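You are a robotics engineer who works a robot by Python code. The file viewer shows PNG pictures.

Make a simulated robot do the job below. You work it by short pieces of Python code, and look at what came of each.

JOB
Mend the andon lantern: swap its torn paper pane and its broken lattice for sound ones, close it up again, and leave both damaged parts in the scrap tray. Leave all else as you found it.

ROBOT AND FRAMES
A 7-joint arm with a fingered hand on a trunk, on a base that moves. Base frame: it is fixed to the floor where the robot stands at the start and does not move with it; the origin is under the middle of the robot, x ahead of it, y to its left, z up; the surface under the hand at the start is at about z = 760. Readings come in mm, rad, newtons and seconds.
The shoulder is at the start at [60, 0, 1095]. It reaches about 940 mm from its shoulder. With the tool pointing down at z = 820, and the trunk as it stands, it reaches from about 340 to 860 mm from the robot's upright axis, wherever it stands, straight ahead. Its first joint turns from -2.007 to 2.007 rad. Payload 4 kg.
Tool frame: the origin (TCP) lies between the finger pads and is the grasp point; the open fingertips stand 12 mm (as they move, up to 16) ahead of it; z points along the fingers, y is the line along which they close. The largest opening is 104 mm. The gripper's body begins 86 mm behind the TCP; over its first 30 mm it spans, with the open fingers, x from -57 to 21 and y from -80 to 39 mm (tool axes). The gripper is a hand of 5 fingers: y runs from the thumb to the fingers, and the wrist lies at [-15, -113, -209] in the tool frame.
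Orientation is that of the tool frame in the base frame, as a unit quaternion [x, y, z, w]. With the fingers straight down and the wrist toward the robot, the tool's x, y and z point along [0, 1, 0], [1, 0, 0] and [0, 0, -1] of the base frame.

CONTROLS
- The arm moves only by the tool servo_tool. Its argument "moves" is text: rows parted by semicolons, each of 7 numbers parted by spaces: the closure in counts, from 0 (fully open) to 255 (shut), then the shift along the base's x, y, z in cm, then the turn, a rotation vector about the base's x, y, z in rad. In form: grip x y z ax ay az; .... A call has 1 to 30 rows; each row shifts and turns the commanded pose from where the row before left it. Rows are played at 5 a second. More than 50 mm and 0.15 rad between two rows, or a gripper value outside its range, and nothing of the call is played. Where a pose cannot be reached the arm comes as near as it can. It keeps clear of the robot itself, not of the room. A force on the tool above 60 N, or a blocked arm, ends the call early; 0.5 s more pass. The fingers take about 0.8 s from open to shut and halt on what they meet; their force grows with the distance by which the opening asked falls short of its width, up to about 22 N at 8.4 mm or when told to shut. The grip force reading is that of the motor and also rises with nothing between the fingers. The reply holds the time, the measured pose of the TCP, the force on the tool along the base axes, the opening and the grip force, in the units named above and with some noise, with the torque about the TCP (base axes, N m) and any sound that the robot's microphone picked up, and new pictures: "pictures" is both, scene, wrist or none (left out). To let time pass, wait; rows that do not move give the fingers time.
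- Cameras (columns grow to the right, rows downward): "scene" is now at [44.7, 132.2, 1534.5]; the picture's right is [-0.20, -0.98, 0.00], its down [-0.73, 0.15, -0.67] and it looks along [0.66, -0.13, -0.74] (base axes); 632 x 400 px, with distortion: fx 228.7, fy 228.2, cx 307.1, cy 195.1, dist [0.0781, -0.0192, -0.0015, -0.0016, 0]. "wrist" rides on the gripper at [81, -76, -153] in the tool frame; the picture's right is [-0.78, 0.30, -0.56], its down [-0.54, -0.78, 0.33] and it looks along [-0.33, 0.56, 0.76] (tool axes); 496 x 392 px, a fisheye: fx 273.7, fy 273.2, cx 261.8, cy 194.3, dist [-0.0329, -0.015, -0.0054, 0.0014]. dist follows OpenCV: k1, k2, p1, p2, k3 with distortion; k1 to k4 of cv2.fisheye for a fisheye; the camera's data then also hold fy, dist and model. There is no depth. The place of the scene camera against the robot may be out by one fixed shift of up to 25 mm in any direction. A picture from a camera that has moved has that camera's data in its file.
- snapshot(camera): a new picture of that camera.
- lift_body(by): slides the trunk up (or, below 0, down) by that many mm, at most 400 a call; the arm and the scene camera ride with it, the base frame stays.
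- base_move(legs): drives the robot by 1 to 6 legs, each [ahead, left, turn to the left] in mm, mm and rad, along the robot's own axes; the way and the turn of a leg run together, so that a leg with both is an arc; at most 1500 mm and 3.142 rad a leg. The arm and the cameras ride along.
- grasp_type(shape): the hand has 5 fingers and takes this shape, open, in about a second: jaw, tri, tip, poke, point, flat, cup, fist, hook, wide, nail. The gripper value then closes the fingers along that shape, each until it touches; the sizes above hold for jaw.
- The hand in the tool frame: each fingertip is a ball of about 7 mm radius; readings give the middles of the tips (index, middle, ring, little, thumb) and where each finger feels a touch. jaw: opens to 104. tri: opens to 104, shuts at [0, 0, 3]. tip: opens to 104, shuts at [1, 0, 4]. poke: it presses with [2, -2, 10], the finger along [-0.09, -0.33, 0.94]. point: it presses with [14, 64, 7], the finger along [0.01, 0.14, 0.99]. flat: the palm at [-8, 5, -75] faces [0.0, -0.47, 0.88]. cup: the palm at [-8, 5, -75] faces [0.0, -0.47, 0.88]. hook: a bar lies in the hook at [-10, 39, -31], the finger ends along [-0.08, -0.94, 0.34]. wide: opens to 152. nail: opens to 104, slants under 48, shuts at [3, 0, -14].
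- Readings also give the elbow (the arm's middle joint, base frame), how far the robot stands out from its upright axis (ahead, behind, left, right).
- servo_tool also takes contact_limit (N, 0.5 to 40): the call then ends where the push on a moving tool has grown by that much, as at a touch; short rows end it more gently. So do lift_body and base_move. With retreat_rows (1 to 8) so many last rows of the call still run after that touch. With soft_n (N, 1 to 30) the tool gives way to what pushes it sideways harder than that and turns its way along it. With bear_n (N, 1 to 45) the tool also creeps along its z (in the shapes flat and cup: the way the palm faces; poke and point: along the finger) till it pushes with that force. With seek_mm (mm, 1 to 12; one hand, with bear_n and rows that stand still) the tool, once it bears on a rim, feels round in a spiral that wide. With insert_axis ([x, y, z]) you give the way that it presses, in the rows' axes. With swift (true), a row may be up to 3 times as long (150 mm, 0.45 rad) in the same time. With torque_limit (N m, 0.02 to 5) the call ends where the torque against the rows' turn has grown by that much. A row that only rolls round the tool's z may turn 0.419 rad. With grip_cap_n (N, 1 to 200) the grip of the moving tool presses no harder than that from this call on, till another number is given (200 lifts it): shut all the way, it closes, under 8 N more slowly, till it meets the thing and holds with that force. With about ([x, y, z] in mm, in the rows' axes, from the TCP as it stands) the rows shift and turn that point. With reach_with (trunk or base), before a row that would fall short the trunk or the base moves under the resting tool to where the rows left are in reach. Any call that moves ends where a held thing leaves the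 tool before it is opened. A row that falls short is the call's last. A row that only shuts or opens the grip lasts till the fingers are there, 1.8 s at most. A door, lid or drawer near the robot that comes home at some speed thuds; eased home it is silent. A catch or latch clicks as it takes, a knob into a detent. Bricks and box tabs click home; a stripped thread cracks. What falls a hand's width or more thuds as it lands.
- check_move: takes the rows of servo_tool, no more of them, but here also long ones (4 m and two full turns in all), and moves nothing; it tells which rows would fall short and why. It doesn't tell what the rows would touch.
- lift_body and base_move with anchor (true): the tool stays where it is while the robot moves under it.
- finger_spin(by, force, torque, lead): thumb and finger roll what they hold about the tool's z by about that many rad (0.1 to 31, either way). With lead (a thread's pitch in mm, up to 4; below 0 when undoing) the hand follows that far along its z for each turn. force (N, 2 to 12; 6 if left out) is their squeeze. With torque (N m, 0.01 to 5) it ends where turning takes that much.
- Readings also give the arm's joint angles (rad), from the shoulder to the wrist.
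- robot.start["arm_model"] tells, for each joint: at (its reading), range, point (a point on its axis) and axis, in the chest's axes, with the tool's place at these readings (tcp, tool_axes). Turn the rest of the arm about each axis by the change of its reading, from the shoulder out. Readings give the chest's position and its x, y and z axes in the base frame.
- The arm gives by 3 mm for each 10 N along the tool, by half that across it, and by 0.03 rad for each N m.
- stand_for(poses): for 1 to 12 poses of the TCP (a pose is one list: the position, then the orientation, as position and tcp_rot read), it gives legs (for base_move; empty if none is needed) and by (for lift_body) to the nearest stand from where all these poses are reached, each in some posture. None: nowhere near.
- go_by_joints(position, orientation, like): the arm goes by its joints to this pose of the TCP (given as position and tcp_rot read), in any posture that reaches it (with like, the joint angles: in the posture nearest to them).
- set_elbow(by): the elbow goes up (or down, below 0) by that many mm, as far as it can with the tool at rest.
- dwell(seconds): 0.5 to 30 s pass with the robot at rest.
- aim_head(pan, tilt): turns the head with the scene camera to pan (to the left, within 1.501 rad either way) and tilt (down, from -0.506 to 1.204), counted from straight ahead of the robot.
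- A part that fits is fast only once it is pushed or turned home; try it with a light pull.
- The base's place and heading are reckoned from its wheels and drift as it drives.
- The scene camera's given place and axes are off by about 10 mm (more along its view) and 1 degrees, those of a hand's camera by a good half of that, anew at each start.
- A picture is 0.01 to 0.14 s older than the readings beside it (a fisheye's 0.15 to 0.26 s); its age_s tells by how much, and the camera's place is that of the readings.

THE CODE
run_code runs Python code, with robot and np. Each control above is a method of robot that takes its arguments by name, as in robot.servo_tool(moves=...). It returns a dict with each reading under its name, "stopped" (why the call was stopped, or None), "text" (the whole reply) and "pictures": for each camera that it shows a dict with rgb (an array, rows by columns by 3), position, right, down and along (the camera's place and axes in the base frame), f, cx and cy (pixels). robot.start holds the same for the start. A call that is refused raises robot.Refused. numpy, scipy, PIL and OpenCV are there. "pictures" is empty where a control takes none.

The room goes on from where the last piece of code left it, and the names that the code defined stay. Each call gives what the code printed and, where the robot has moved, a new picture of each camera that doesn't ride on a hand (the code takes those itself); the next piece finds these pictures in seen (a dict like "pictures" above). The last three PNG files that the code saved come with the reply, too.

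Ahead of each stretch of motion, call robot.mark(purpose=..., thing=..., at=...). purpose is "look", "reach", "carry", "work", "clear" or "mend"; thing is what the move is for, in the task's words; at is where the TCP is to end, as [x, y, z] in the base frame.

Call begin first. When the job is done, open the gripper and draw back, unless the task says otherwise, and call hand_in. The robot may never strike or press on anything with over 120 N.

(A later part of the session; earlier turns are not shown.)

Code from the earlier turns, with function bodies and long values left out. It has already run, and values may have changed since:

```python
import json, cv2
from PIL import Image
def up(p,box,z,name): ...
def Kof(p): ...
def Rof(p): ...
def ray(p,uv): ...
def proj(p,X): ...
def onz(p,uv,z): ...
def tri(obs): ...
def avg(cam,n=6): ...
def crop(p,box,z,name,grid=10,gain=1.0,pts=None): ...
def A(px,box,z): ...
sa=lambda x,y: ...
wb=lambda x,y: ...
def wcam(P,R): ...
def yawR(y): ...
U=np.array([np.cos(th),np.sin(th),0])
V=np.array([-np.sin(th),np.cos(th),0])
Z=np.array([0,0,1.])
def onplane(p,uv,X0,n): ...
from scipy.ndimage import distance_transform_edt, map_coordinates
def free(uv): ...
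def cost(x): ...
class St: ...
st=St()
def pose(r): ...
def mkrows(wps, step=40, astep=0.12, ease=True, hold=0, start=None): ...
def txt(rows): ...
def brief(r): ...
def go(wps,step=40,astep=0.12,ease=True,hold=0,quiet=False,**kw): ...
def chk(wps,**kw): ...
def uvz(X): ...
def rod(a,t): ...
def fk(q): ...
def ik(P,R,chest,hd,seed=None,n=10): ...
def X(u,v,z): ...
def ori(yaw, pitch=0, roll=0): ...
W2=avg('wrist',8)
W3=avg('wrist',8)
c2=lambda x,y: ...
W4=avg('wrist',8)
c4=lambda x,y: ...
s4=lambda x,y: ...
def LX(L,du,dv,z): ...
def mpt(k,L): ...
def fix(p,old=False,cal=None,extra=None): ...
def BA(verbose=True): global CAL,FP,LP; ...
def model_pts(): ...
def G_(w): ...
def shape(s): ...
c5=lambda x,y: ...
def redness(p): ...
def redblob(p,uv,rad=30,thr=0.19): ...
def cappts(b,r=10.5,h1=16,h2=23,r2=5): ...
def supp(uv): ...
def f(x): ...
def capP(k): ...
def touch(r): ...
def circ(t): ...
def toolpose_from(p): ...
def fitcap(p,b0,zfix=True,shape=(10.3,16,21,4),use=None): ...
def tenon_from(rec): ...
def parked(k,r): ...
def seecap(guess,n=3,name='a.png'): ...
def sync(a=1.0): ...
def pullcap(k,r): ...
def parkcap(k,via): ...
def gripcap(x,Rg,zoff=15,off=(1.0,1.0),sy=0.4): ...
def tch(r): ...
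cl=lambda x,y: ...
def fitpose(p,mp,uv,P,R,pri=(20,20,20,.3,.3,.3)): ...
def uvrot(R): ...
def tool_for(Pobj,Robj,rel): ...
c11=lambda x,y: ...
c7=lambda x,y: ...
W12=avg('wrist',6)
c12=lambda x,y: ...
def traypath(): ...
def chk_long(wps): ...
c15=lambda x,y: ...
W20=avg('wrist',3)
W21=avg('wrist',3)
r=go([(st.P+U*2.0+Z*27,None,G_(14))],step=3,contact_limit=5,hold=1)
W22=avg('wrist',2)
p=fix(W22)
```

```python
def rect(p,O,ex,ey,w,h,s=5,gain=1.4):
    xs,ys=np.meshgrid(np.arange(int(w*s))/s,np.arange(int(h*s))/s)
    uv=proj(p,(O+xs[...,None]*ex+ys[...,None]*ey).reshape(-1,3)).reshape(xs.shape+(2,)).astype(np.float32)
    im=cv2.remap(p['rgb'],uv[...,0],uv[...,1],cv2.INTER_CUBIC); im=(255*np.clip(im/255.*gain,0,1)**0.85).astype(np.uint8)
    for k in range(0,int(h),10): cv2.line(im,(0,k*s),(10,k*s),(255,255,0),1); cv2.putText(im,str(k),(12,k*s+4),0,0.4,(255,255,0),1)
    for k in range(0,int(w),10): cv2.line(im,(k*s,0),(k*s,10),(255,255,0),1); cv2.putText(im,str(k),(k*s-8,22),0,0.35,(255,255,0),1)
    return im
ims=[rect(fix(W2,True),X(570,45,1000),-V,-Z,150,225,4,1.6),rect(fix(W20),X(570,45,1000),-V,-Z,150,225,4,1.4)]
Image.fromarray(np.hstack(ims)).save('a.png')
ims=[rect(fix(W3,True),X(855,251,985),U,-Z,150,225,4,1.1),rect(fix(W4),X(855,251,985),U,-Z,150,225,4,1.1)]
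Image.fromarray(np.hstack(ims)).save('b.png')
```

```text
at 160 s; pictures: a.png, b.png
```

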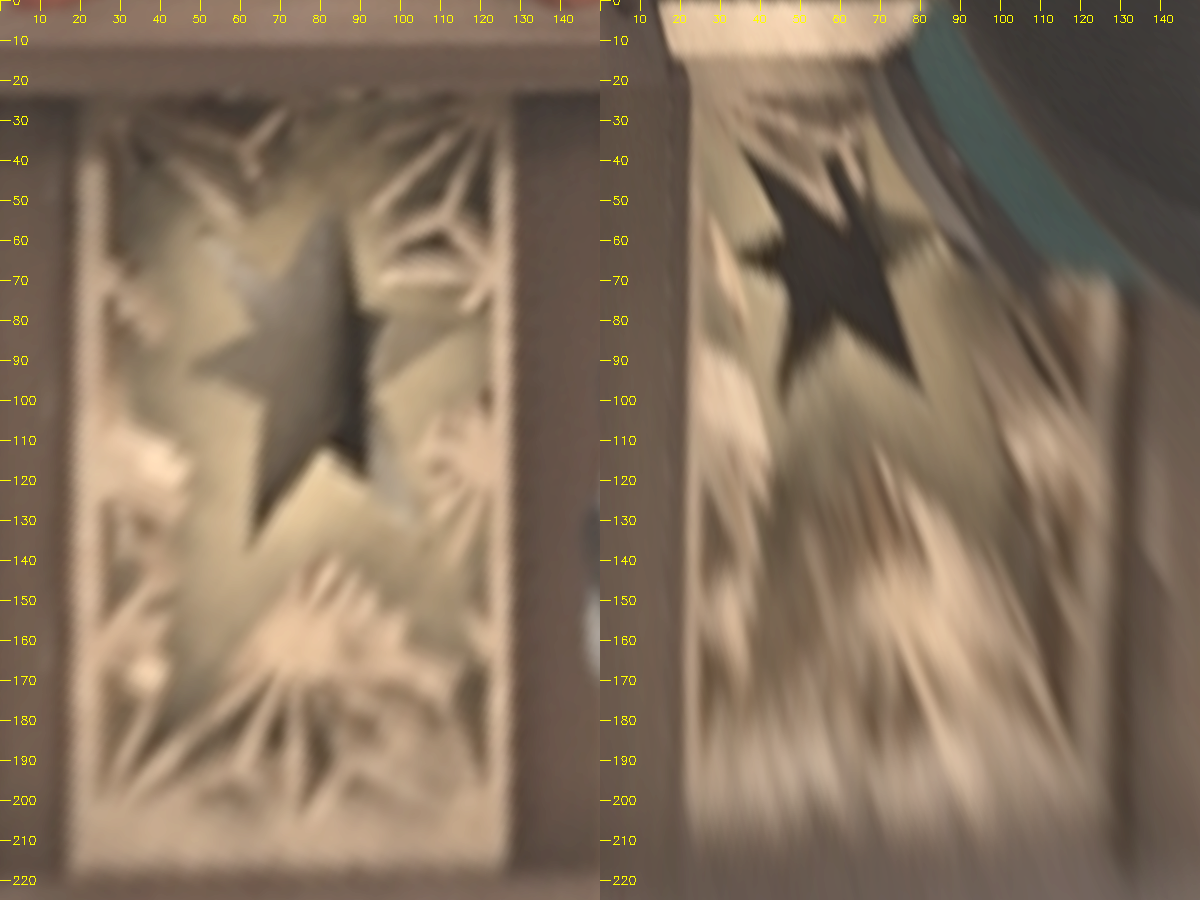

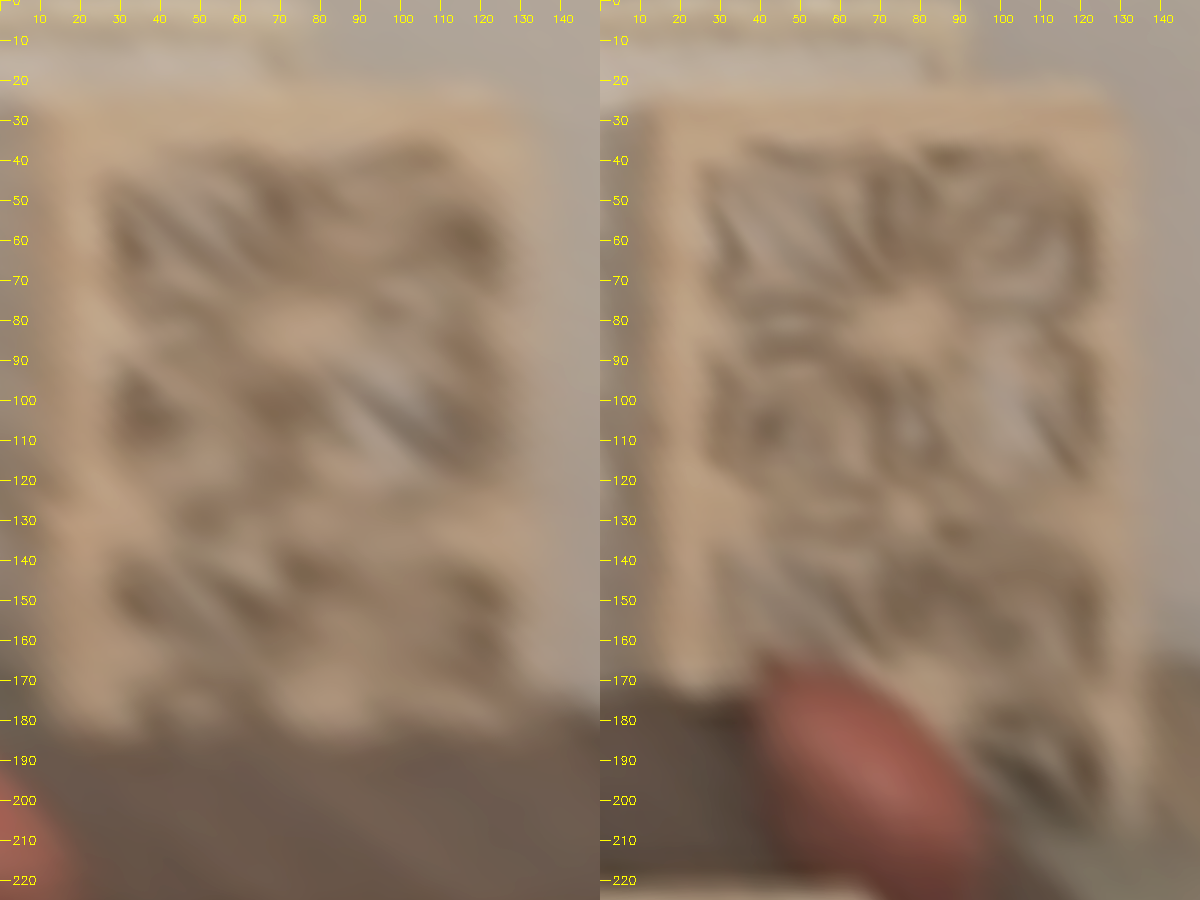

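```python
robot.mark(purpose='mend',thing='broken lattice: thumb it up again with a steady push',at=list(X(591,-28,1002).round()))
sync(1.0)
r=go([(X(577,-28,1002),None,G_(14))],step=8,quiet=True)
r=go([(X(576.5,-28,971),None,G_(14))],step=8,contact_limit=2.5,quiet=True); print(uvz(r['position']),r.get('touch'),r['ft_force'])
if not r['stopped']:
    r=go([(X(593,-28,971),None,G_(14))],step=2,contact_limit=2.2)
    W23=avg('wrist',1)
    robot.mark(purpose='work',thing='broken lattice: thumb it up its grooves',at=list(X(592,-28,1002).round()))
    r=go([(st.P+Z*9+U*0.5,None,G_(14))],step=2,hold=0,bear_n=2.5,insert_axis=[float(U[0]),float(U[1]),0.0])
    W24=avg('wrist',1); crop(fix(W23),(150,150,330,330),5,'a.png',grid=20,gain=1.4); crop(fix(W24),(150,150,330,330),5,'b.png',grid=20,gain=1.4); print(uvz(r['position']))
```

```text
err [ 0.6  1.3 -0.2] [0. 0. 0.] stopped: None rows 3
   err [-0.7  1.5 -0.3] [0. 0. 0.] stopped: None rows 5
[[575.5 -26.7 970.7]] None [-0.6, -0.2, 0.9]
time_s: 165.4 | position: [576.9, -136.6, 971.0] | tcp_rot: [0.767, 0.642, -0.001, -0.001] | ft_force: [-1.8, 0.3, 1.1] | wrist_torque: [-0.01, 0.03, 0.01] | grip_width: 13.6 | finger_force: 0.0 | fingertips: [[6.4, 13.6, 3.9], [-11.2, 14.1, 3.8], [-28.7, 14.2, -0.3], [-42.4, 16.0, -13.1], [-0.7, -15.3, 2.6]] | touch: [-, -, -, -, [0.2, -10.4, 3.9]] | joint angles: [0.897, 0.623, 0.538, 2.494, -0.024, -0.475, -0.52] | elbow: [371.5, -195.1, 1514.3] | joints allow a turn about the tool's z of: [6.283, -4.014] | stopped in row 10: the force on the tool changed by as much as was asked; the commanded pose now lies on the row's line, as far along as the tool got
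   err [-0.8  0.   0. ] [0. 0. 0.] stopped: stopped in row 10: the force on the tool changed by as much as was asked; the commanded pose now lies on the row's line, as far along as the tool got rows 10
time_s: 167.0 | position: [575.3, -135.1, 979.7] | tcp_rot: [0.767, 0.642, -0.001, -0.001] | ft_force: [-2.7, 1.1, -0.4] | wrist_torque: [0.0, 0.01, -0.01] | grip_width: 15.5 | finger_force: 0.1 | fingertips: [[6.4, 13.6, 3.9], [-11.2, 14.1, 3.8], [-28.7, 14.2, -0.3], [-42.4, 16.0, -13.1], [-0.4, -15.2, 3.3]] | touch: [-, -, -, -, [0.0, -9.3, 2.8]] | joint angles: [0.913, 0.581, 0.559, 2.501, -0.026, -0.44, -0.503] | elbow: [368.3, -185.6, 1519.5] | joints allow a turn about the tool's z of: [6.283, -4.014]
   err [-2.1  1.6 -0.3] [0. 0. 0.] stopped: None rows 6
[[590.3 -27.  979.7]]
at 167 s; pictures: scene, a.png, b.png
```

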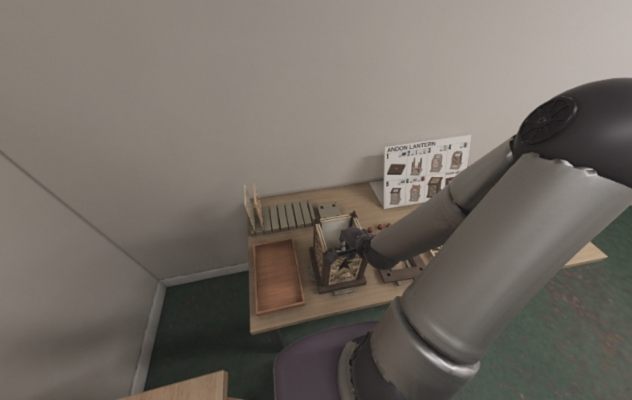

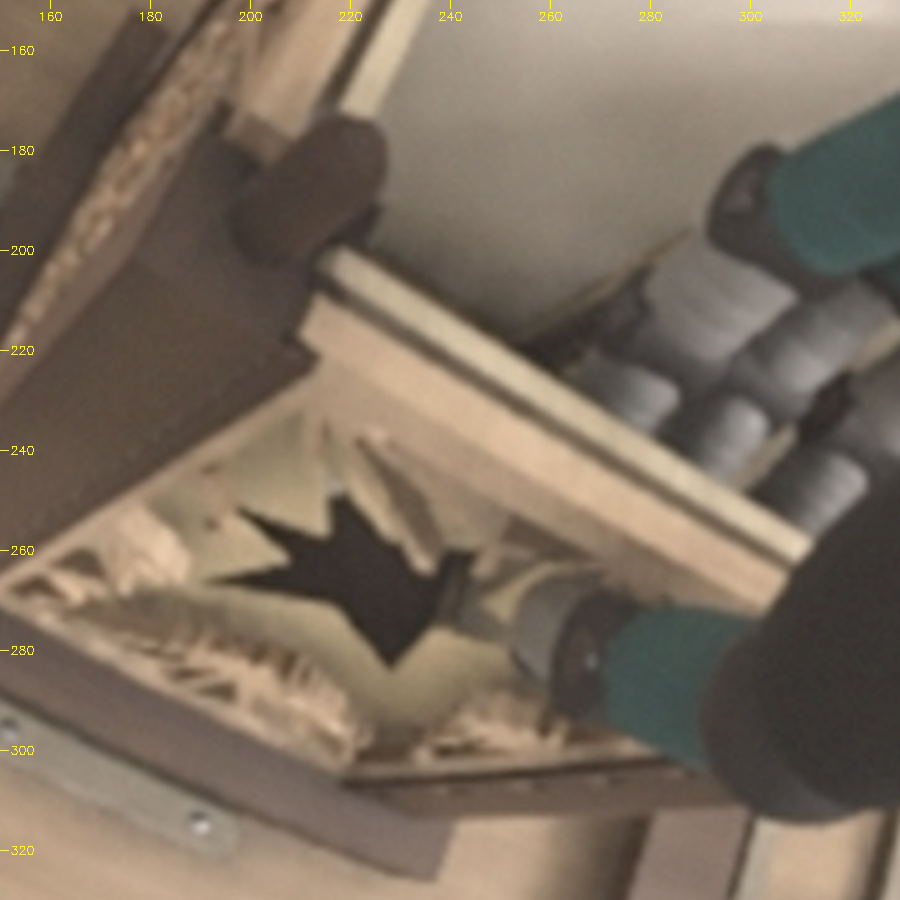

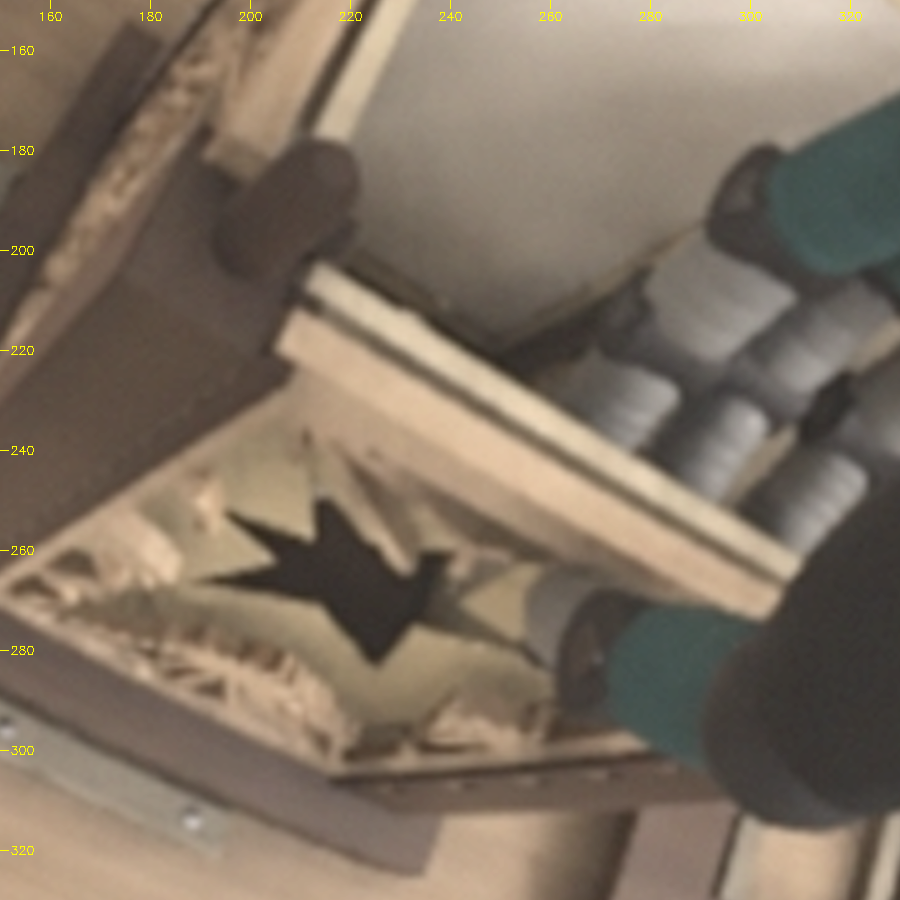

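```python
robot.mark(purpose='mend',thing='broken lattice: thumb into its hole',at=list(X(590,-27,947).round()))
r=go([(st.P-Z*10-U*0.3,None,G_(14))],step=3,contact_limit=1.2)
if r['stopped']: r=go([(st.P-Z*8-U*0.3,None,G_(14))],step=3,contact_limit=1.2)
print(uvz(r['position']))
```

```text
time_s: 168.1 | position: [575.0, -136.6, 977.8] | tcp_rot: [0.767, 0.642, -0.001, -0.001] | ft_force: [-2.5, 0.5, -0.4] | wrist_torque: [0.02, 0.03, 0.03] | grip_width: 12.5 | finger_force: 0.0 | fingertips: [[6.4, 13.6, 3.9], [-11.2, 14.1, 3.8], [-28.7, 14.2, -0.3], [-42.4, 16.0, -13.1], [-0.4, -15.2, 3.3]] | touch: [-, -, -, -, [-0.2, -7.4, 4.4]] | joint angles: [0.911, 0.585, 0.555, 2.501, -0.028, -0.443, -0.503] | elbow: [365.8, -188.7, 1521.6] | joints allow a turn about the tool's z of: [6.283, -4.014] | stopped in row 3: the force on the tool changed by as much as was asked; the commanded pose now lies on the row's line, as far along as the tool got
   err [-0.  -1.6  8.1] [0. 0. 0.] stopped: stopped in row 3: the force on the tool changed by as much as was asked; the commanded pose now lies on the row's line, as far along as the tool got rows 5
time_s: 169.2 | position: [575.4, -137.3, 978.0] | tcp_rot: [0.767, 0.642, -0.001, -0.001] | ft_force: [-3.5, 0.4, -1.6] | wrist_torque: [-0.03, -0.02, -0.01] | grip_width: 15.0 | finger_force: 0.0 | fingertips: [[6.4, 13.6, 3.9], [-11.2, 14.1, 3.8], [-28.7, 14.2, -0.3], [-42.4, 16.0, -13.1], [-0.4, -15.2, 3.3]] | touch: [-, -, -, -, [1.1, -9.4, 3.1]] | joint angles: [0.911, 0.592, 0.552, 2.499, -0.031, -0.447, -0.504] | elbow: [368.3, -189.1, 1518.6] | joints allow a turn about the tool's z of: [6.283, -4.014] | stopped in row 3: the force on the tool changed by as much as was asked; the commanded pose now lies on the row's line, as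 far along as the tool got
   err [ 0.7 -0.8  8.2] [0. 0. 0.] stopped: stopped in row 3: the force on the tool changed by as much as was asked; the commanded pose now lies on the row's line, as far along as the tool got rows 4
[[590.8 -29.1 978. ]]
at 169 s; pictures: scene
```

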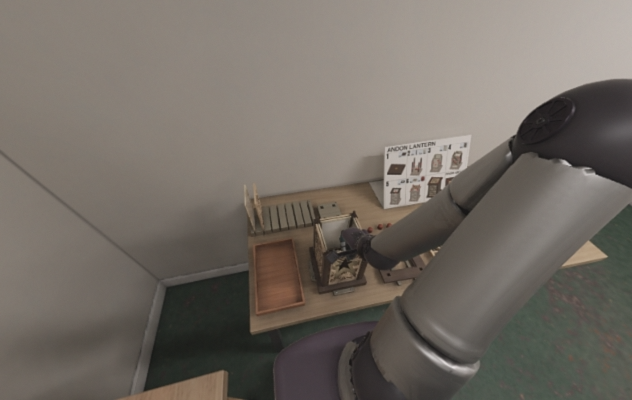

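```python
r=go([(X(580,-27.5,974),None,G_(14)),(X(578,-27.5,947),None,G_(14))],step=7,contact_limit=3,quiet=True); print(uvz(r['position']),r.get('touch'),r['ft_force'])
if not r['stopped']:
    r=go([(X(587,-27.5,947),None,G_(14))],step=2.5,contact_limit=2)
W25=avg('wrist',2); crop(fix(W25),(120,70,380,340),4.4,'a.png',grid=20,gain=1.3); print(uvz(r['position']))
```

```text
err [ 2.5 -1.2 -1.9] [0. 0. 0.] stopped: None rows 7
[[580.7 -28.3 945.1]] None [0.0, -0.5, 1.4]
time_s: 172.7 | position: [574.1, -134.9, 945.2] | tcp_rot: [0.767, 0.642, -0.001, -0.001] | ft_force: [-0.3, -0.3, -0.2] | wrist_torque: [-0.01, 0.01, -0.01] | grip_width: 13.6 | finger_force: 0.0 | fingertips: [[6.4, 13.6, 3.9], [-11.2, 14.1, 3.8], [-28.7, 14.2, -0.3], [-42.4, 16.0, -13.1], [0.2, -16.5, 2.9]] | touch: [-, -, -, -, [0.1, -8.6, 4.4]] | joint angles: [0.859, 0.735, 0.482, 2.485, -0.04, -0.574, -0.548] | elbow: [396.6, -219.3, 1488.8] | joints allow a turn about the tool's z of: [6.283, -4.014]
   err [ 2.2  0.1 -1.8] [0. 0. 0.] stopped: None rows 5
[[589.1 -27.  945.2]]
at 173 s; pictures: scene, a.png
```

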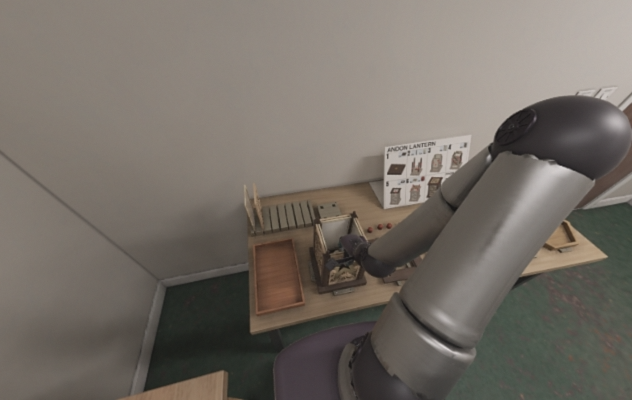

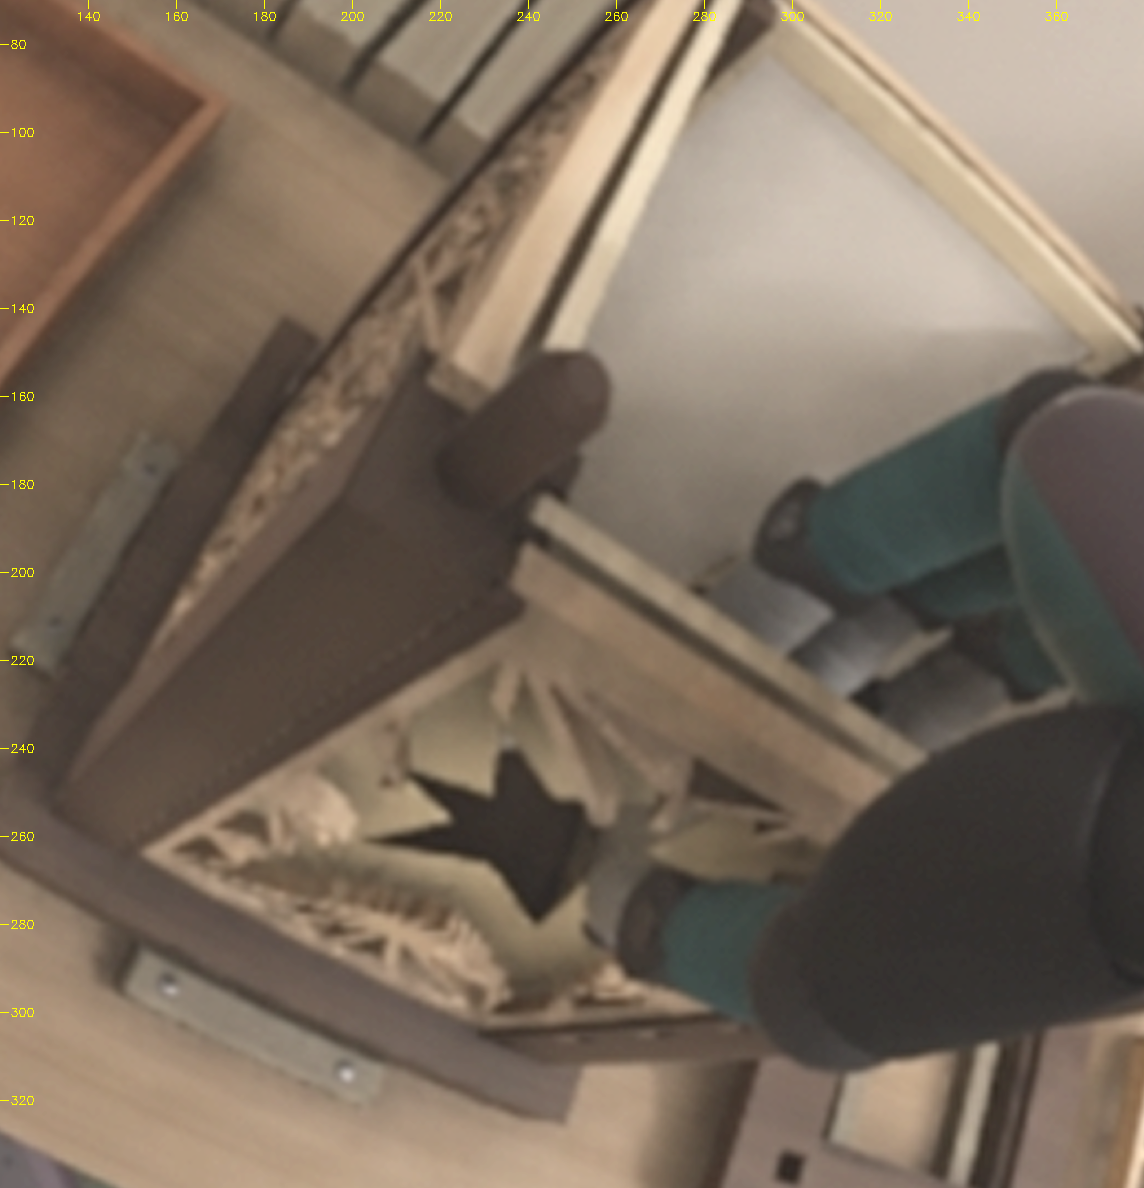

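```python
p=fix(W25)
print('W25',uvz(onz(p,[c12(510,578),c12(525,542),c12(531,517),c12(543,494),c12(870,795),c12(925,755)],987)).tolist())
p=fix(W24); cc=lambda x,y:A((x,y),(150,150),5)
print('W24',uvz(onz(p,[cc(276,348),cc(296,310),cc(305,287),cc(316,261),cc(800,558)],987)).tolist())
p=fix(W23)
print('W23',uvz(onz(p,[cc(300,333),cc(318,293),cc(322,270),cc(338,246),cc(812,540)],987)).tolist())
p=fix(W22)
print('W22',uvz(onz(p,[c12(289,775),c12(306,742),c12(312,726),c12(326,703)],987)).tolist())
```

```text
W25 [[581.7, 27.7, 987.0], [586.7, 27.8, 987.0], [590.0, 28.4, 987.0], [593.5, 28.2, 987.0], [583.7, -28.6, 987.0], [593.9, -36.8, 987.0]]
W24 [[583.0, 28.1, 987.0], [588.6, 27.9, 987.0], [591.9, 28.2, 987.0], [595.8, 28.4, 987.0], [596.2, -55.0, 987.0]]
W23 [[582.5, 28.6, 987.0], [587.9, 28.8, 987.0], [590.6, 29.5, 987.0], [594.4, 29.0, 987.0], [595.0, -48.0, 987.0]]
W22 [[571.0, 27.1, 987.0], [576.8, 26.9, 987.0], [579.4, 27.2, 987.0], [583.8, 26.8, 987.0]]
at 173 s; pictures: none, as the robot has not moved
```

```python
robot.mark(purpose='mend',thing='torn paper pane: change to a nail pinch',at=list(X(578,-29,1012).round()))
sync(1.0)
r=go([(X(574.5,-27.5,947),None,G_(14)),(X(575,-28,980),None,G_(14)),(X(578,-30,1015),None,G_(14))],step=9,quiet=True)
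r=shape('nail')
r=go([(None,None,G_(12))],hold=3,grip_cap_n=5)
W26=avg('wrist',6); p=fix(W26); P,R=toolpose_from(W26); crop(p,(230,200,350,310),9,'a.png',grid=10,gain=1.6,pts=P+R.apply(np.array(r['fingertips'])[[0,4]])); crop(p,(120,70,380,340),4.4,'b.png',grid=20,gain=1.3)
```

```text
err [-1.7  1.6  1.9] [-0.001  0.002  0.   ] stopped: None rows 11
time_s: 176.2 | position: [561.4, -134.2, 1016.7] | tcp_rot: [0.767, 0.642, -0.001, -0.001] | ft_force: [0.0, 0.6, 0.0] | wrist_torque: [-0.01, -0.01, 0.01] | grip_width: 91.8 | finger_force: 0.0 | fingertips: [[1.1, 57.5, 1.9], [-9.5, -3.1, -43.4], [-24.5, -6.0, -52.3], [-36.0, -8.6, -56.5], [-0.4, -57.4, 2.7]] | joint angles: [1.072, 0.391, 0.698, 2.552, -0.138, -0.3, -0.354] | elbow: [321.5, -140.8, 1551.1]
time_s: 178.8 | position: [561.4, -134.2, 1016.7] | tcp_rot: [0.767, 0.642, -0.001, -0.001] | ft_force: [0.1, -0.3, 0.3] | mean force: [0.1, 0.09, -0.02] | wrist_torque: [-0.01, -0.01, -0.03] | grip_width: 12.9 | finger_force: 0.0 | fingertips: [[3.2, 14.0, -14.1], [-8.6, -4.0, -47.0], [-24.7, -6.4, -54.6], [-35.6, -7.6, -62.1], [2.8, -14.3, -15.2]] | joint angles: [1.072, 0.393, 0.698, 2.552, -0.138, -0.3, -0.354] | elbow: [321.5, -140.8, 1551.1] | joints allow a turn about the tool's z of: [6.283, -4.014]
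   err [-1.2  1.6  1.7] [0. 0. 0.] stopped: None rows 4
at 179 s; pictures: scene, a.png, b.png
```

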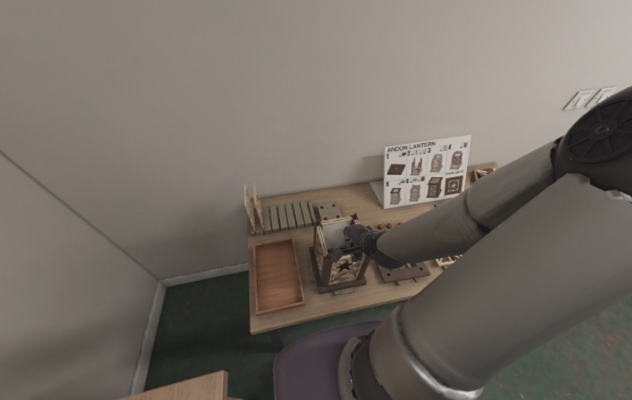

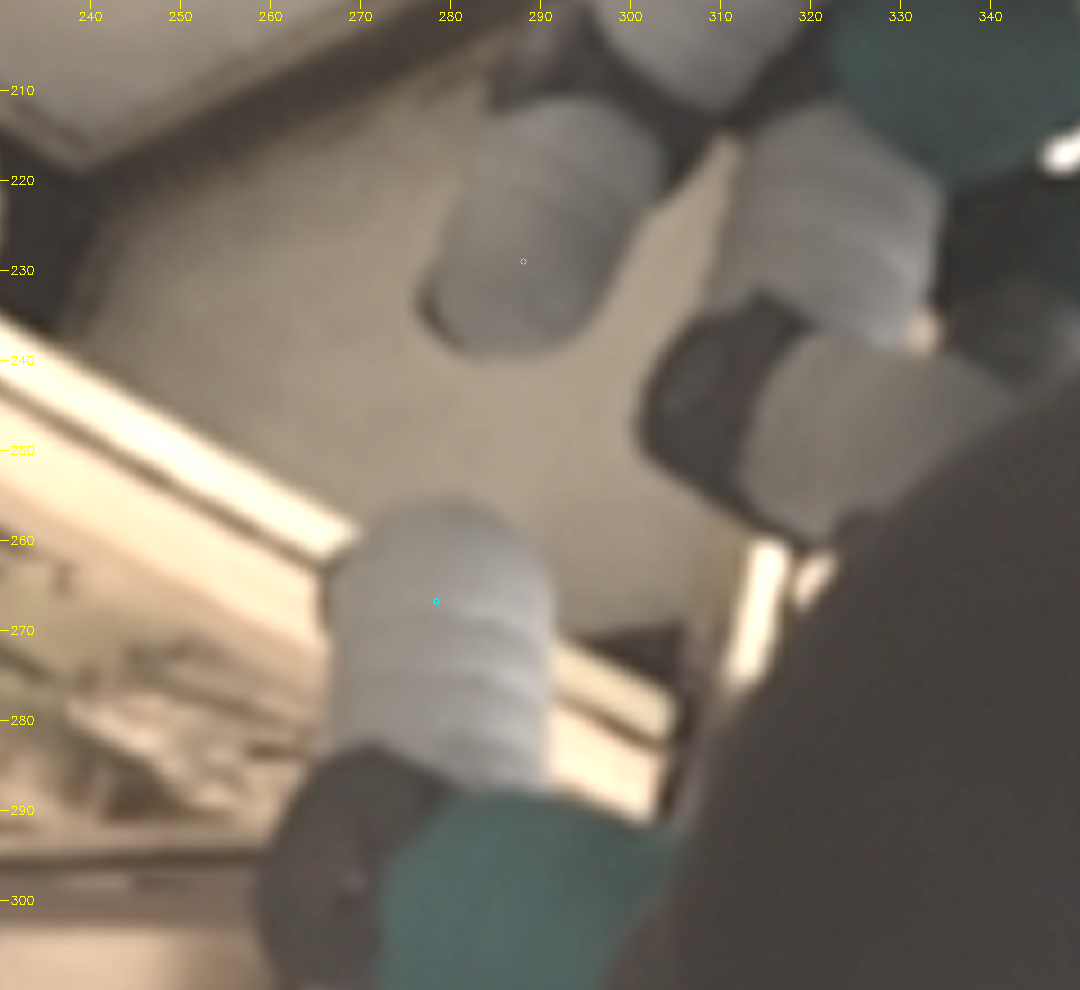

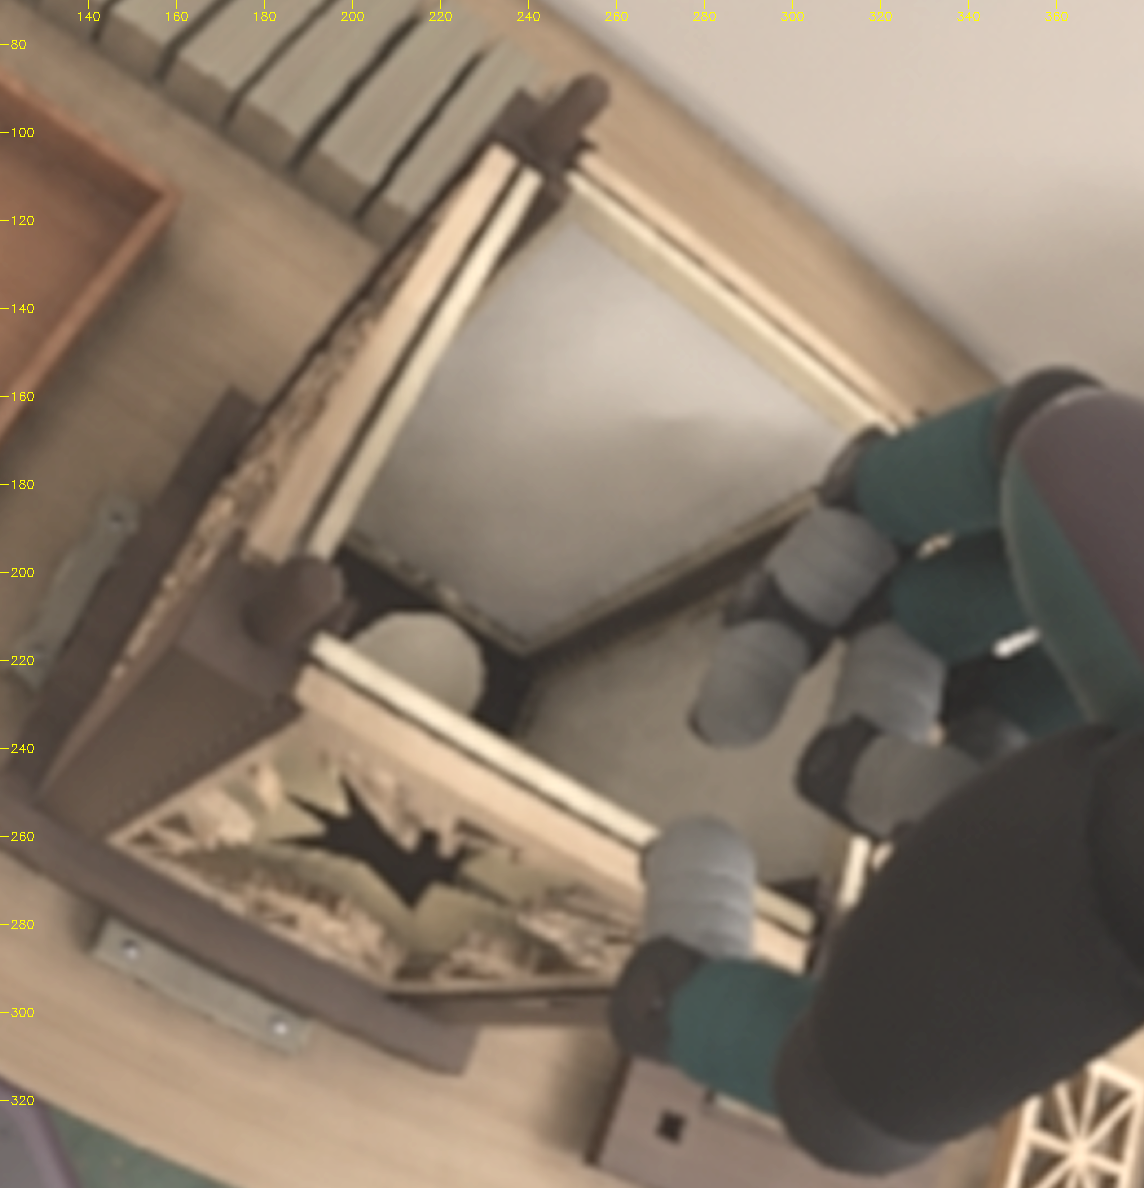

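```python
p=fix(W26); P,R=toolpose_from(W26)
for nm,uv,xs in (('index',(276.6,234.3),(7.5,8.5,9.5)),('index2',(280.5,238.8),(5,7,9)),('thumb',(265.2,264),(6,7,8))):
    print(nm,[R.inv().apply(onplane(p,[uv],P+R.apply([x,0,0]),R.apply([1,0,0]))[0]-P).round(1).tolist() for x in xs])
def edges(p,z=987,v=(20,-10),u0=560,u1=605):
    us=np.arange(u0,u1,0.1); prof=0
    for vv in np.linspace(v[0],v[1],15):
        uv=proj(p,us[:,None]*U+vv*V+z*Z); g=p['rgb'].astype(float).mean(2); prof=prof+map_coordinates(g,[uv[:,1],uv[:,0]],order=3)/15
    d=np.gradient(prof,0.1); from scipy.signal import find_peaks
    up_,_=find_peaks(d,height=4); dn,_=find_peaks(-d,height=4)
    return sorted([(round(us[i],1),int(d[i])) for i in list(up_)+list(dn)])
print([(float(a),b) for a,b in edges(p)]); print([(float(a),b) for a,b in edges(p,v=(-5,-25))]); print(uvz(P))
print([(float(a),b) for a,b in edges(fix(W12))])
```

```text
index [[7.5, 8.8, -8.8], [8.5, 7.9, -10.5], [9.5, 6.9, -12.2]]
index2 [[5.0, 6.1, -11.2], [7.0, 4.2, -14.4], [9.0, 2.4, -17.7]]
thumb [[6.0, -12.1, -3.9], [7.0, -12.8, -5.6], [8.0, -13.6, -7.3]]
[(561.7, 6), (564.7, 10), (568.7, 6), (572.8, 15), (579.0, -48), (580.8, 58), (585.2, -48), (596.4, -6), (599.3, -13), (601.6, 12)]
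[(560.6, 13), (565.0, 7), (567.1, -6), (569.2, 20), (572.8, 19), (579.1, -49), (580.9, 57), (585.4, -59)]
[[ 577.6  -29.  1016.2]]
[(562.4, 8), (566.3, 6), (569.7, 18), (576.0, -48), (578.6, 55), (583.0, -48), (599.5, -13), (602.3, 12)]
at 179 s; pictures: none, as the robot has not moved
```

```python
sync(1.0)
Rn=ori(np.pi+0.008,0.2)
NT=np.array([3,-8,-6.4])   # thumb nail tip in tool frame at opening 8
Pn=X(582.5,-29,987)-Rn.apply(NT); print(uvz(Pn))
wps=[(X(578,-30,1020),ori(1.2,0.05),G_(8)),(X(578,-30,1015),ori(2.3,0.13),G_(8)),(Pn+Z*14,Rn,G_(8))]
chk(wps,astep=0.14)
chk_long(wps+[(Pn,Rn,255),(Pn+Z*110,Rn,255),(Pn+Z*235,Rn,255),(X(700,205,1215),Rn,255),(X(775,205,962),Rn,255),(X(700,205,945),ori(np.pi,0.6),255),(X(620,205,880),ori(np.pi,1.1),255),(X(590,205,825),ori(np.pi,1.4),255)])
```

```text
[[575.9 -26.1 979.1]]
24 every row is in reach
fingertips at the last pose, as now bent (base frame): [[544.0, -133.0, 1004.0], [557.0, -123.0, 1040.0], [562.0, -107.0, 1048.0], [563.0, -96.0, 1055.0], [571.0, -137.0, 1010.0]]
every row is in reach
fingertips at the last pose, as now bent (base frame): [[601.0, 92.0, 813.0], [574.0, 109.0, 837.0], [570.0, 126.0, 841.0], [565.0, 138.0, 843.0], [605.0, 91.0, 841.0]]
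at 179 s; pictures: scene
```

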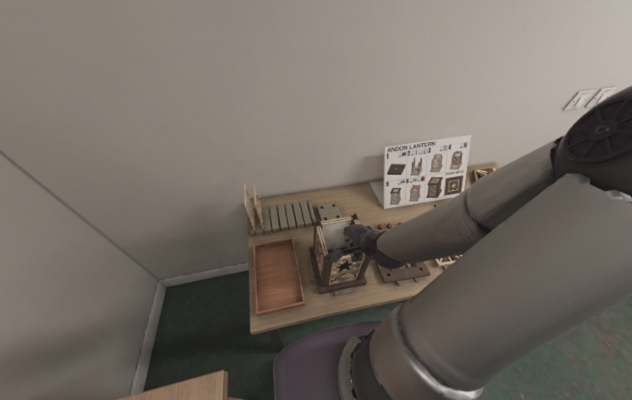

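```python
robot.mark(purpose='reach',thing='broken lattice: nail pinch on its top edge',at=list(Pn.round()))
r=go(wps,astep=0.14,hold=1)
W27=avg('wrist',6); p=fix(W27); P,R=toolpose_from(W27); crop(p,(220,200,340,310),9,'a.png',grid=10,gain=1.4,pts=P+R.apply(np.array(r['fingertips'])[[0,4]])); crop(p,(120,70,400,392),3.5,'b.png',grid=20,gain=1.3)
print(uvz(P)); 
for v in ((-75,-55),(-55,-42)): print([(float(a),b) for a,b in edges(p,v=v)])
```

```text
time_s: 184.8 | position: [560.1, -130.4, 993.4] | tcp_rot: [-0.64, 0.762, -0.075, 0.062] | ft_force: [-0.2, -0.8, -0.3] | wrist_torque: [0.0, -0.02, -0.03] | grip_width: 8.7 | finger_force: 0.1 | fingertips: [[2.8, 11.9, -12.5], [-8.6, -4.0, -47.0], [-24.7, -6.4, -54.6], [-37.0, -7.6, -60.9], [2.9, -13.1, -15.0]] | joint angles: [1.108, 1.316, 1.388, 2.023, -1.082, 1.606, -2.323] | elbow: [370.8, -341.3, 1314.1] | joints allow a turn about the tool's z of: [3.316, -1.222]
   err [-1.2  1.2  0.3] [0.001 0.005 0.003] stopped: None rows 25
[[575.8 -28.4 992.1]]
[(563.3, 30), (565.5, -5), (572.1, 29), (578.5, -76), (580.0, 83), (584.3, -41), (586.2, -10), (593.1, -8), (596.8, 7), (598.3, -11), (602.2, -10), (603.8, -9)]
[(563.1, 33), (565.3, -5), (572.0, 24), (576.2, 4), (578.3, -72), (579.9, 80), (584.2, -36), (586.1, -9), (590.3, -10), (592.4, 15), (594.8, 4), (596.2, -27), (599.7, -4), (602.4, -7)]
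at 185 s; pictures: scene, a.png, b.png
```

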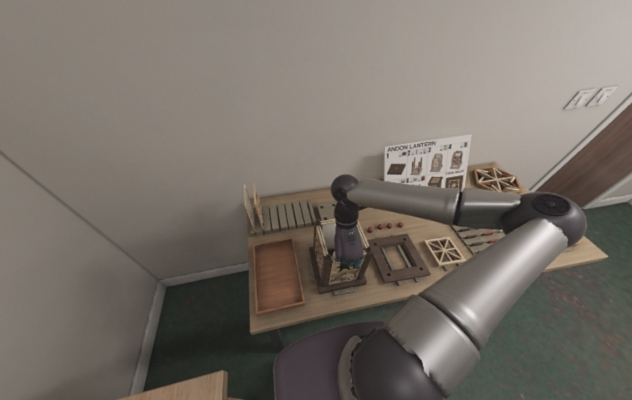

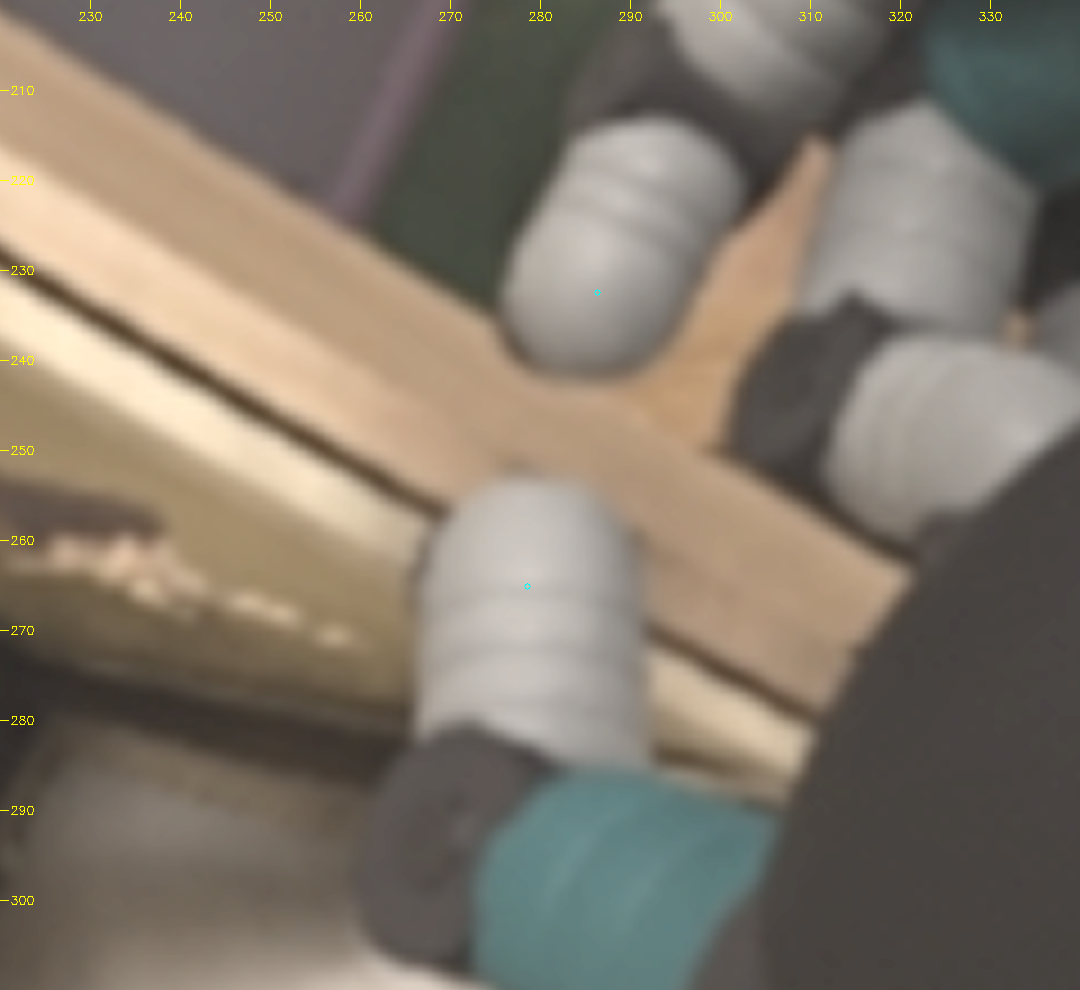

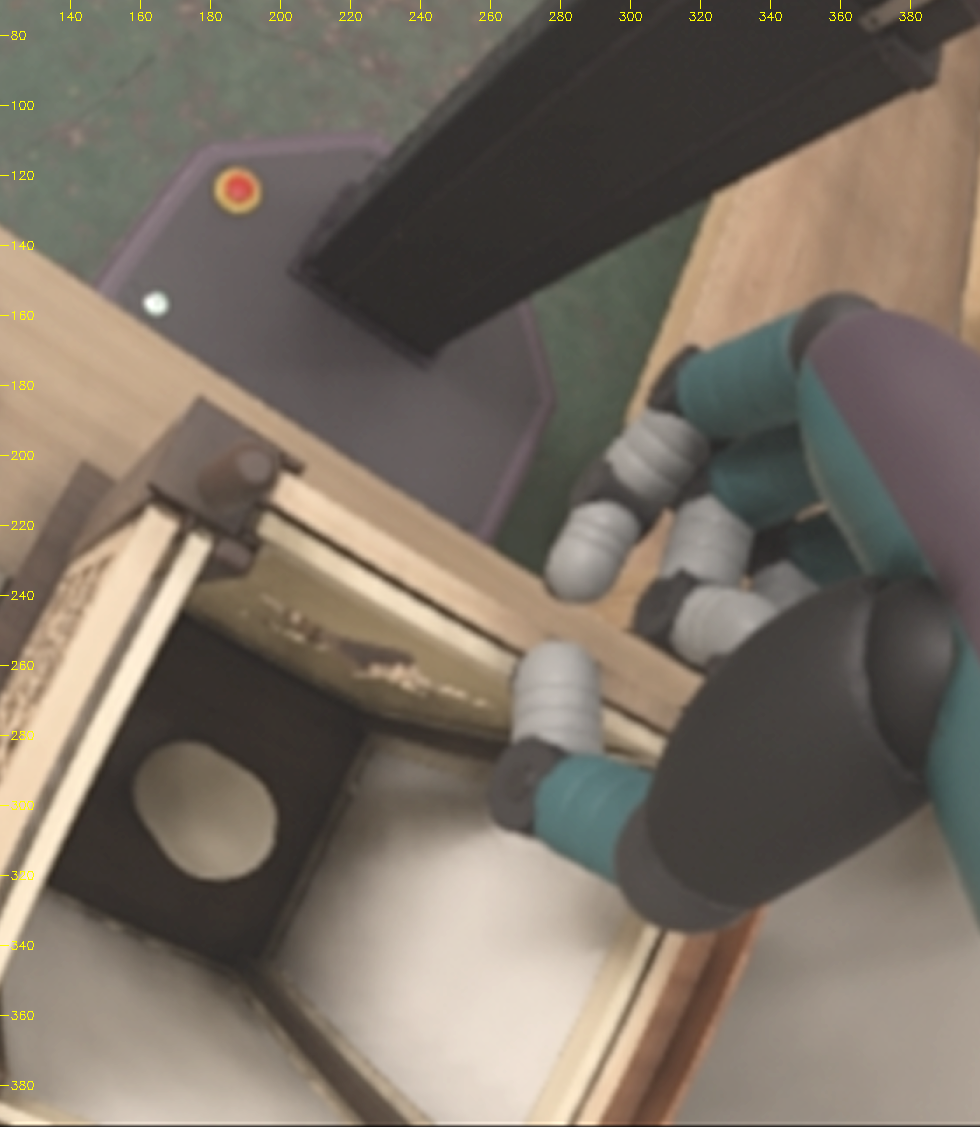

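```python
sync(0.5)
r=go([(X(573.6,-26.5,984),None,G_(8)),(X(573.6,-26.5,975),None,G_(8))],step=2.5,contact_limit=2.5)
P,R=pose(r); print(uvz(P),[uvz(P+R.apply(t)).tolist() for t in tch(r)])
W28=avg('wrist',4); p=fix(W28); P,R=toolpose_from(W28); crop(p,(220,200,340,310),9,'a.png',grid=10,gain=1.4)
for v in ((-75,-55),(-55,-42)): print([(float(a),b) for a,b in edges(p,v=v,u0=568,u1=590)])
```

```text
time_s: 187.2 | position: [560.0, -133.2, 978.1] | tcp_rot: [-0.64, 0.762, -0.075, 0.062] | ft_force: [0.3, -0.3, 0.8] | wrist_torque: [0.02, -0.01, -0.02] | grip_width: 8.7 | finger_force: 0.0 | fingertips: [[2.8, 11.9, -12.5], [-8.6, -4.0, -47.0], [-24.7, -6.4, -54.6], [-37.0, -7.6, -60.9], [1.7, -13.2, -14.9]] | joint angles: [1.105, 1.333, 1.351, 2.026, -1.114, 1.578, -2.327] | elbow: [372.2, -343.4, 1310.9] | joints allow a turn about the tool's z of: [3.316, -1.222] | stopped in row 9: the force on the tool changed by as much as was asked; the commanded pose now lies on the row's line, as far along as the tool got
   err [ 1.1 -1.6  3.1] [0.    0.002 0.002] stopped: stopped in row 9: the force on the tool changed by as much as was asked; the commanded pose now lies on the row's line, as far along as the tool got rows 9
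[[574.9 -27.9 978.1]] []
[(568.7, -5), (574.0, 34), (577.0, -4), (580.4, -75), (582.8, 81), (587.1, -44), (589.0, -11)]
[(568.5, -5), (573.8, 21), (575.9, -4), (578.2, 4), (580.2, -68), (582.4, 66), (586.8, -31), (588.8, -11)]
at 187 s; pictures: scene, a.png
```

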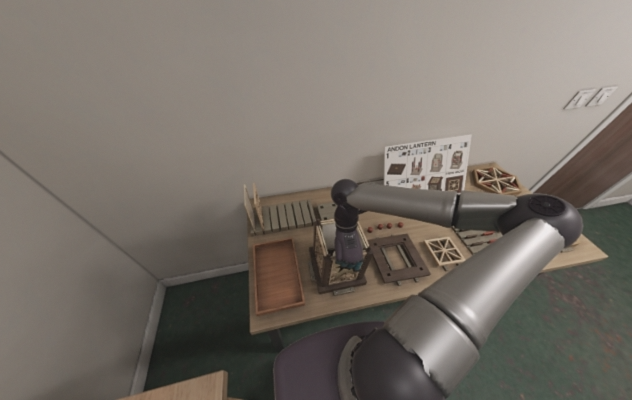

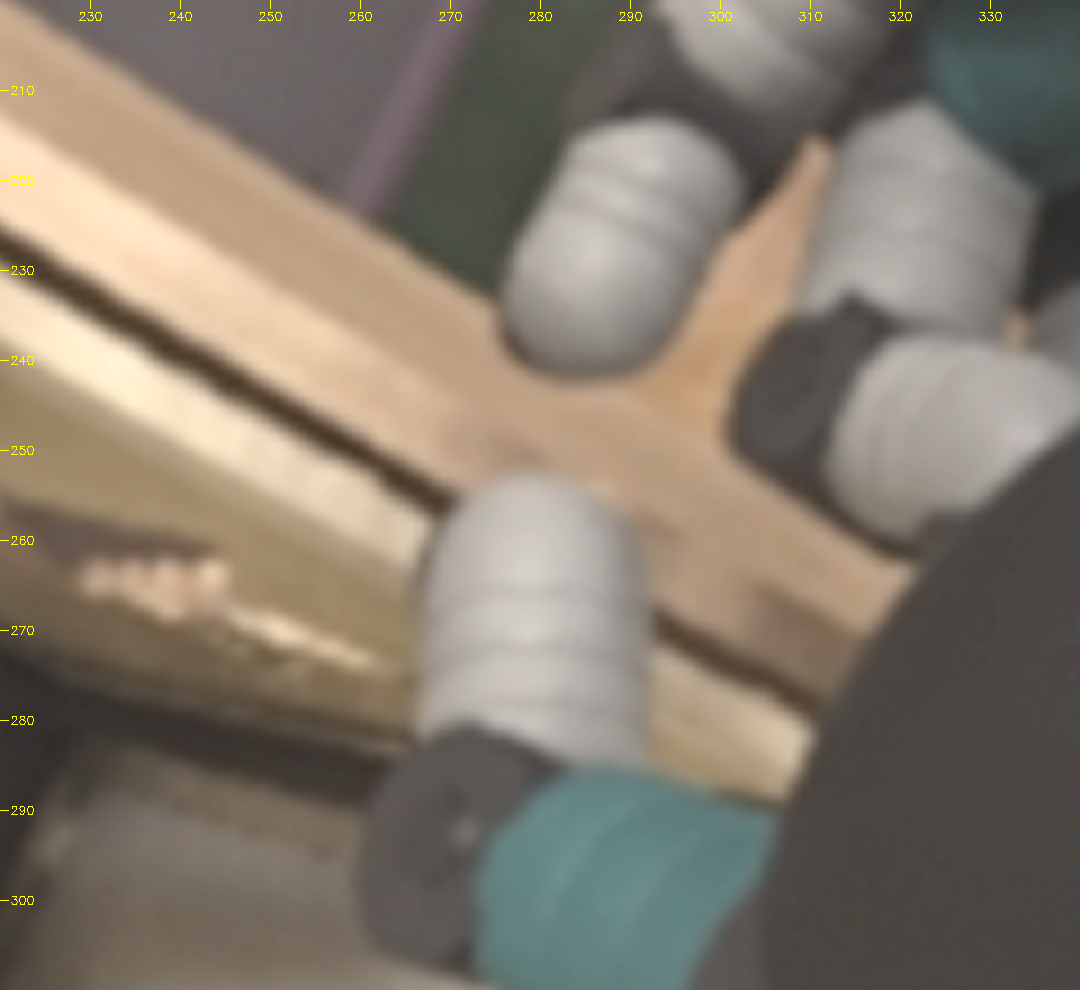

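```python
r=go([(None,None,G_(8))],hold=3,bear_n=3,insert_axis=[0,0,-1])
P,R=pose(r); print(uvz(P),[uvz(P+R.apply(t)).tolist() for t in tch(r)])
W29=avg('wrist',2); p=fix(W29); crop(p,(220,200,340,310),9,'a.png',grid=10,gain=1.4)
for v in ((-75,-55),(-55,-42)): print([(float(a),b) for a,b in edges(p,v=v,u0=568,u1=595)])
print(uvz(toolpose_from(W29)[0]))
```

```text
time_s: 188.2 | position: [559.4, -134.4, 977.2] | tcp_rot: [-0.64, 0.762, -0.075, 0.063] | ft_force: [0.4, -0.2, 2.9] | mean force: [-0.09, 0.14, 2.28] | wrist_torque: [0.01, -0.04, -0.01] | grip_width: 8.8 | finger_force: 0.1 | fingertips: [[2.8, 11.9, -12.5], [-8.6, -4.0, -47.0], [-24.7, -6.4, -54.6], [-37.0, -7.6, -60.9], [1.4, -12.8, -15.1]] | touch: [-, -, -, -, [-1.6, -9.0, -8.1]] | joint angles: [1.105, 1.335, 1.349, 2.025, -1.115, 1.576, -2.328] | elbow: [372.2, -343.4, 1310.9] | joints allow a turn about the tool's z of: [6.283, -1.222]
   err [-0.6 -1.2 -0.9] [ 0.001 -0.002  0.   ] stopped: None rows 4
[[574.6 -29.2 977.2]] [[[581.8, -27.5, 986.9]]]
[(568.1, -5), (573.1, 32), (576.3, -4), (579.5, -73), (581.2, 78), (585.5, -43), (587.5, -9), (594.0, -9)]
[(573.1, 19), (577.4, 4), (579.4, -65), (581.1, 70), (585.3, -29), (587.4, -10), (591.2, -9), (593.2, 17), (594.8, -10)]
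[[574.4 -27.6 976. ]]
at 188 s; pictures: scene, a.png
```

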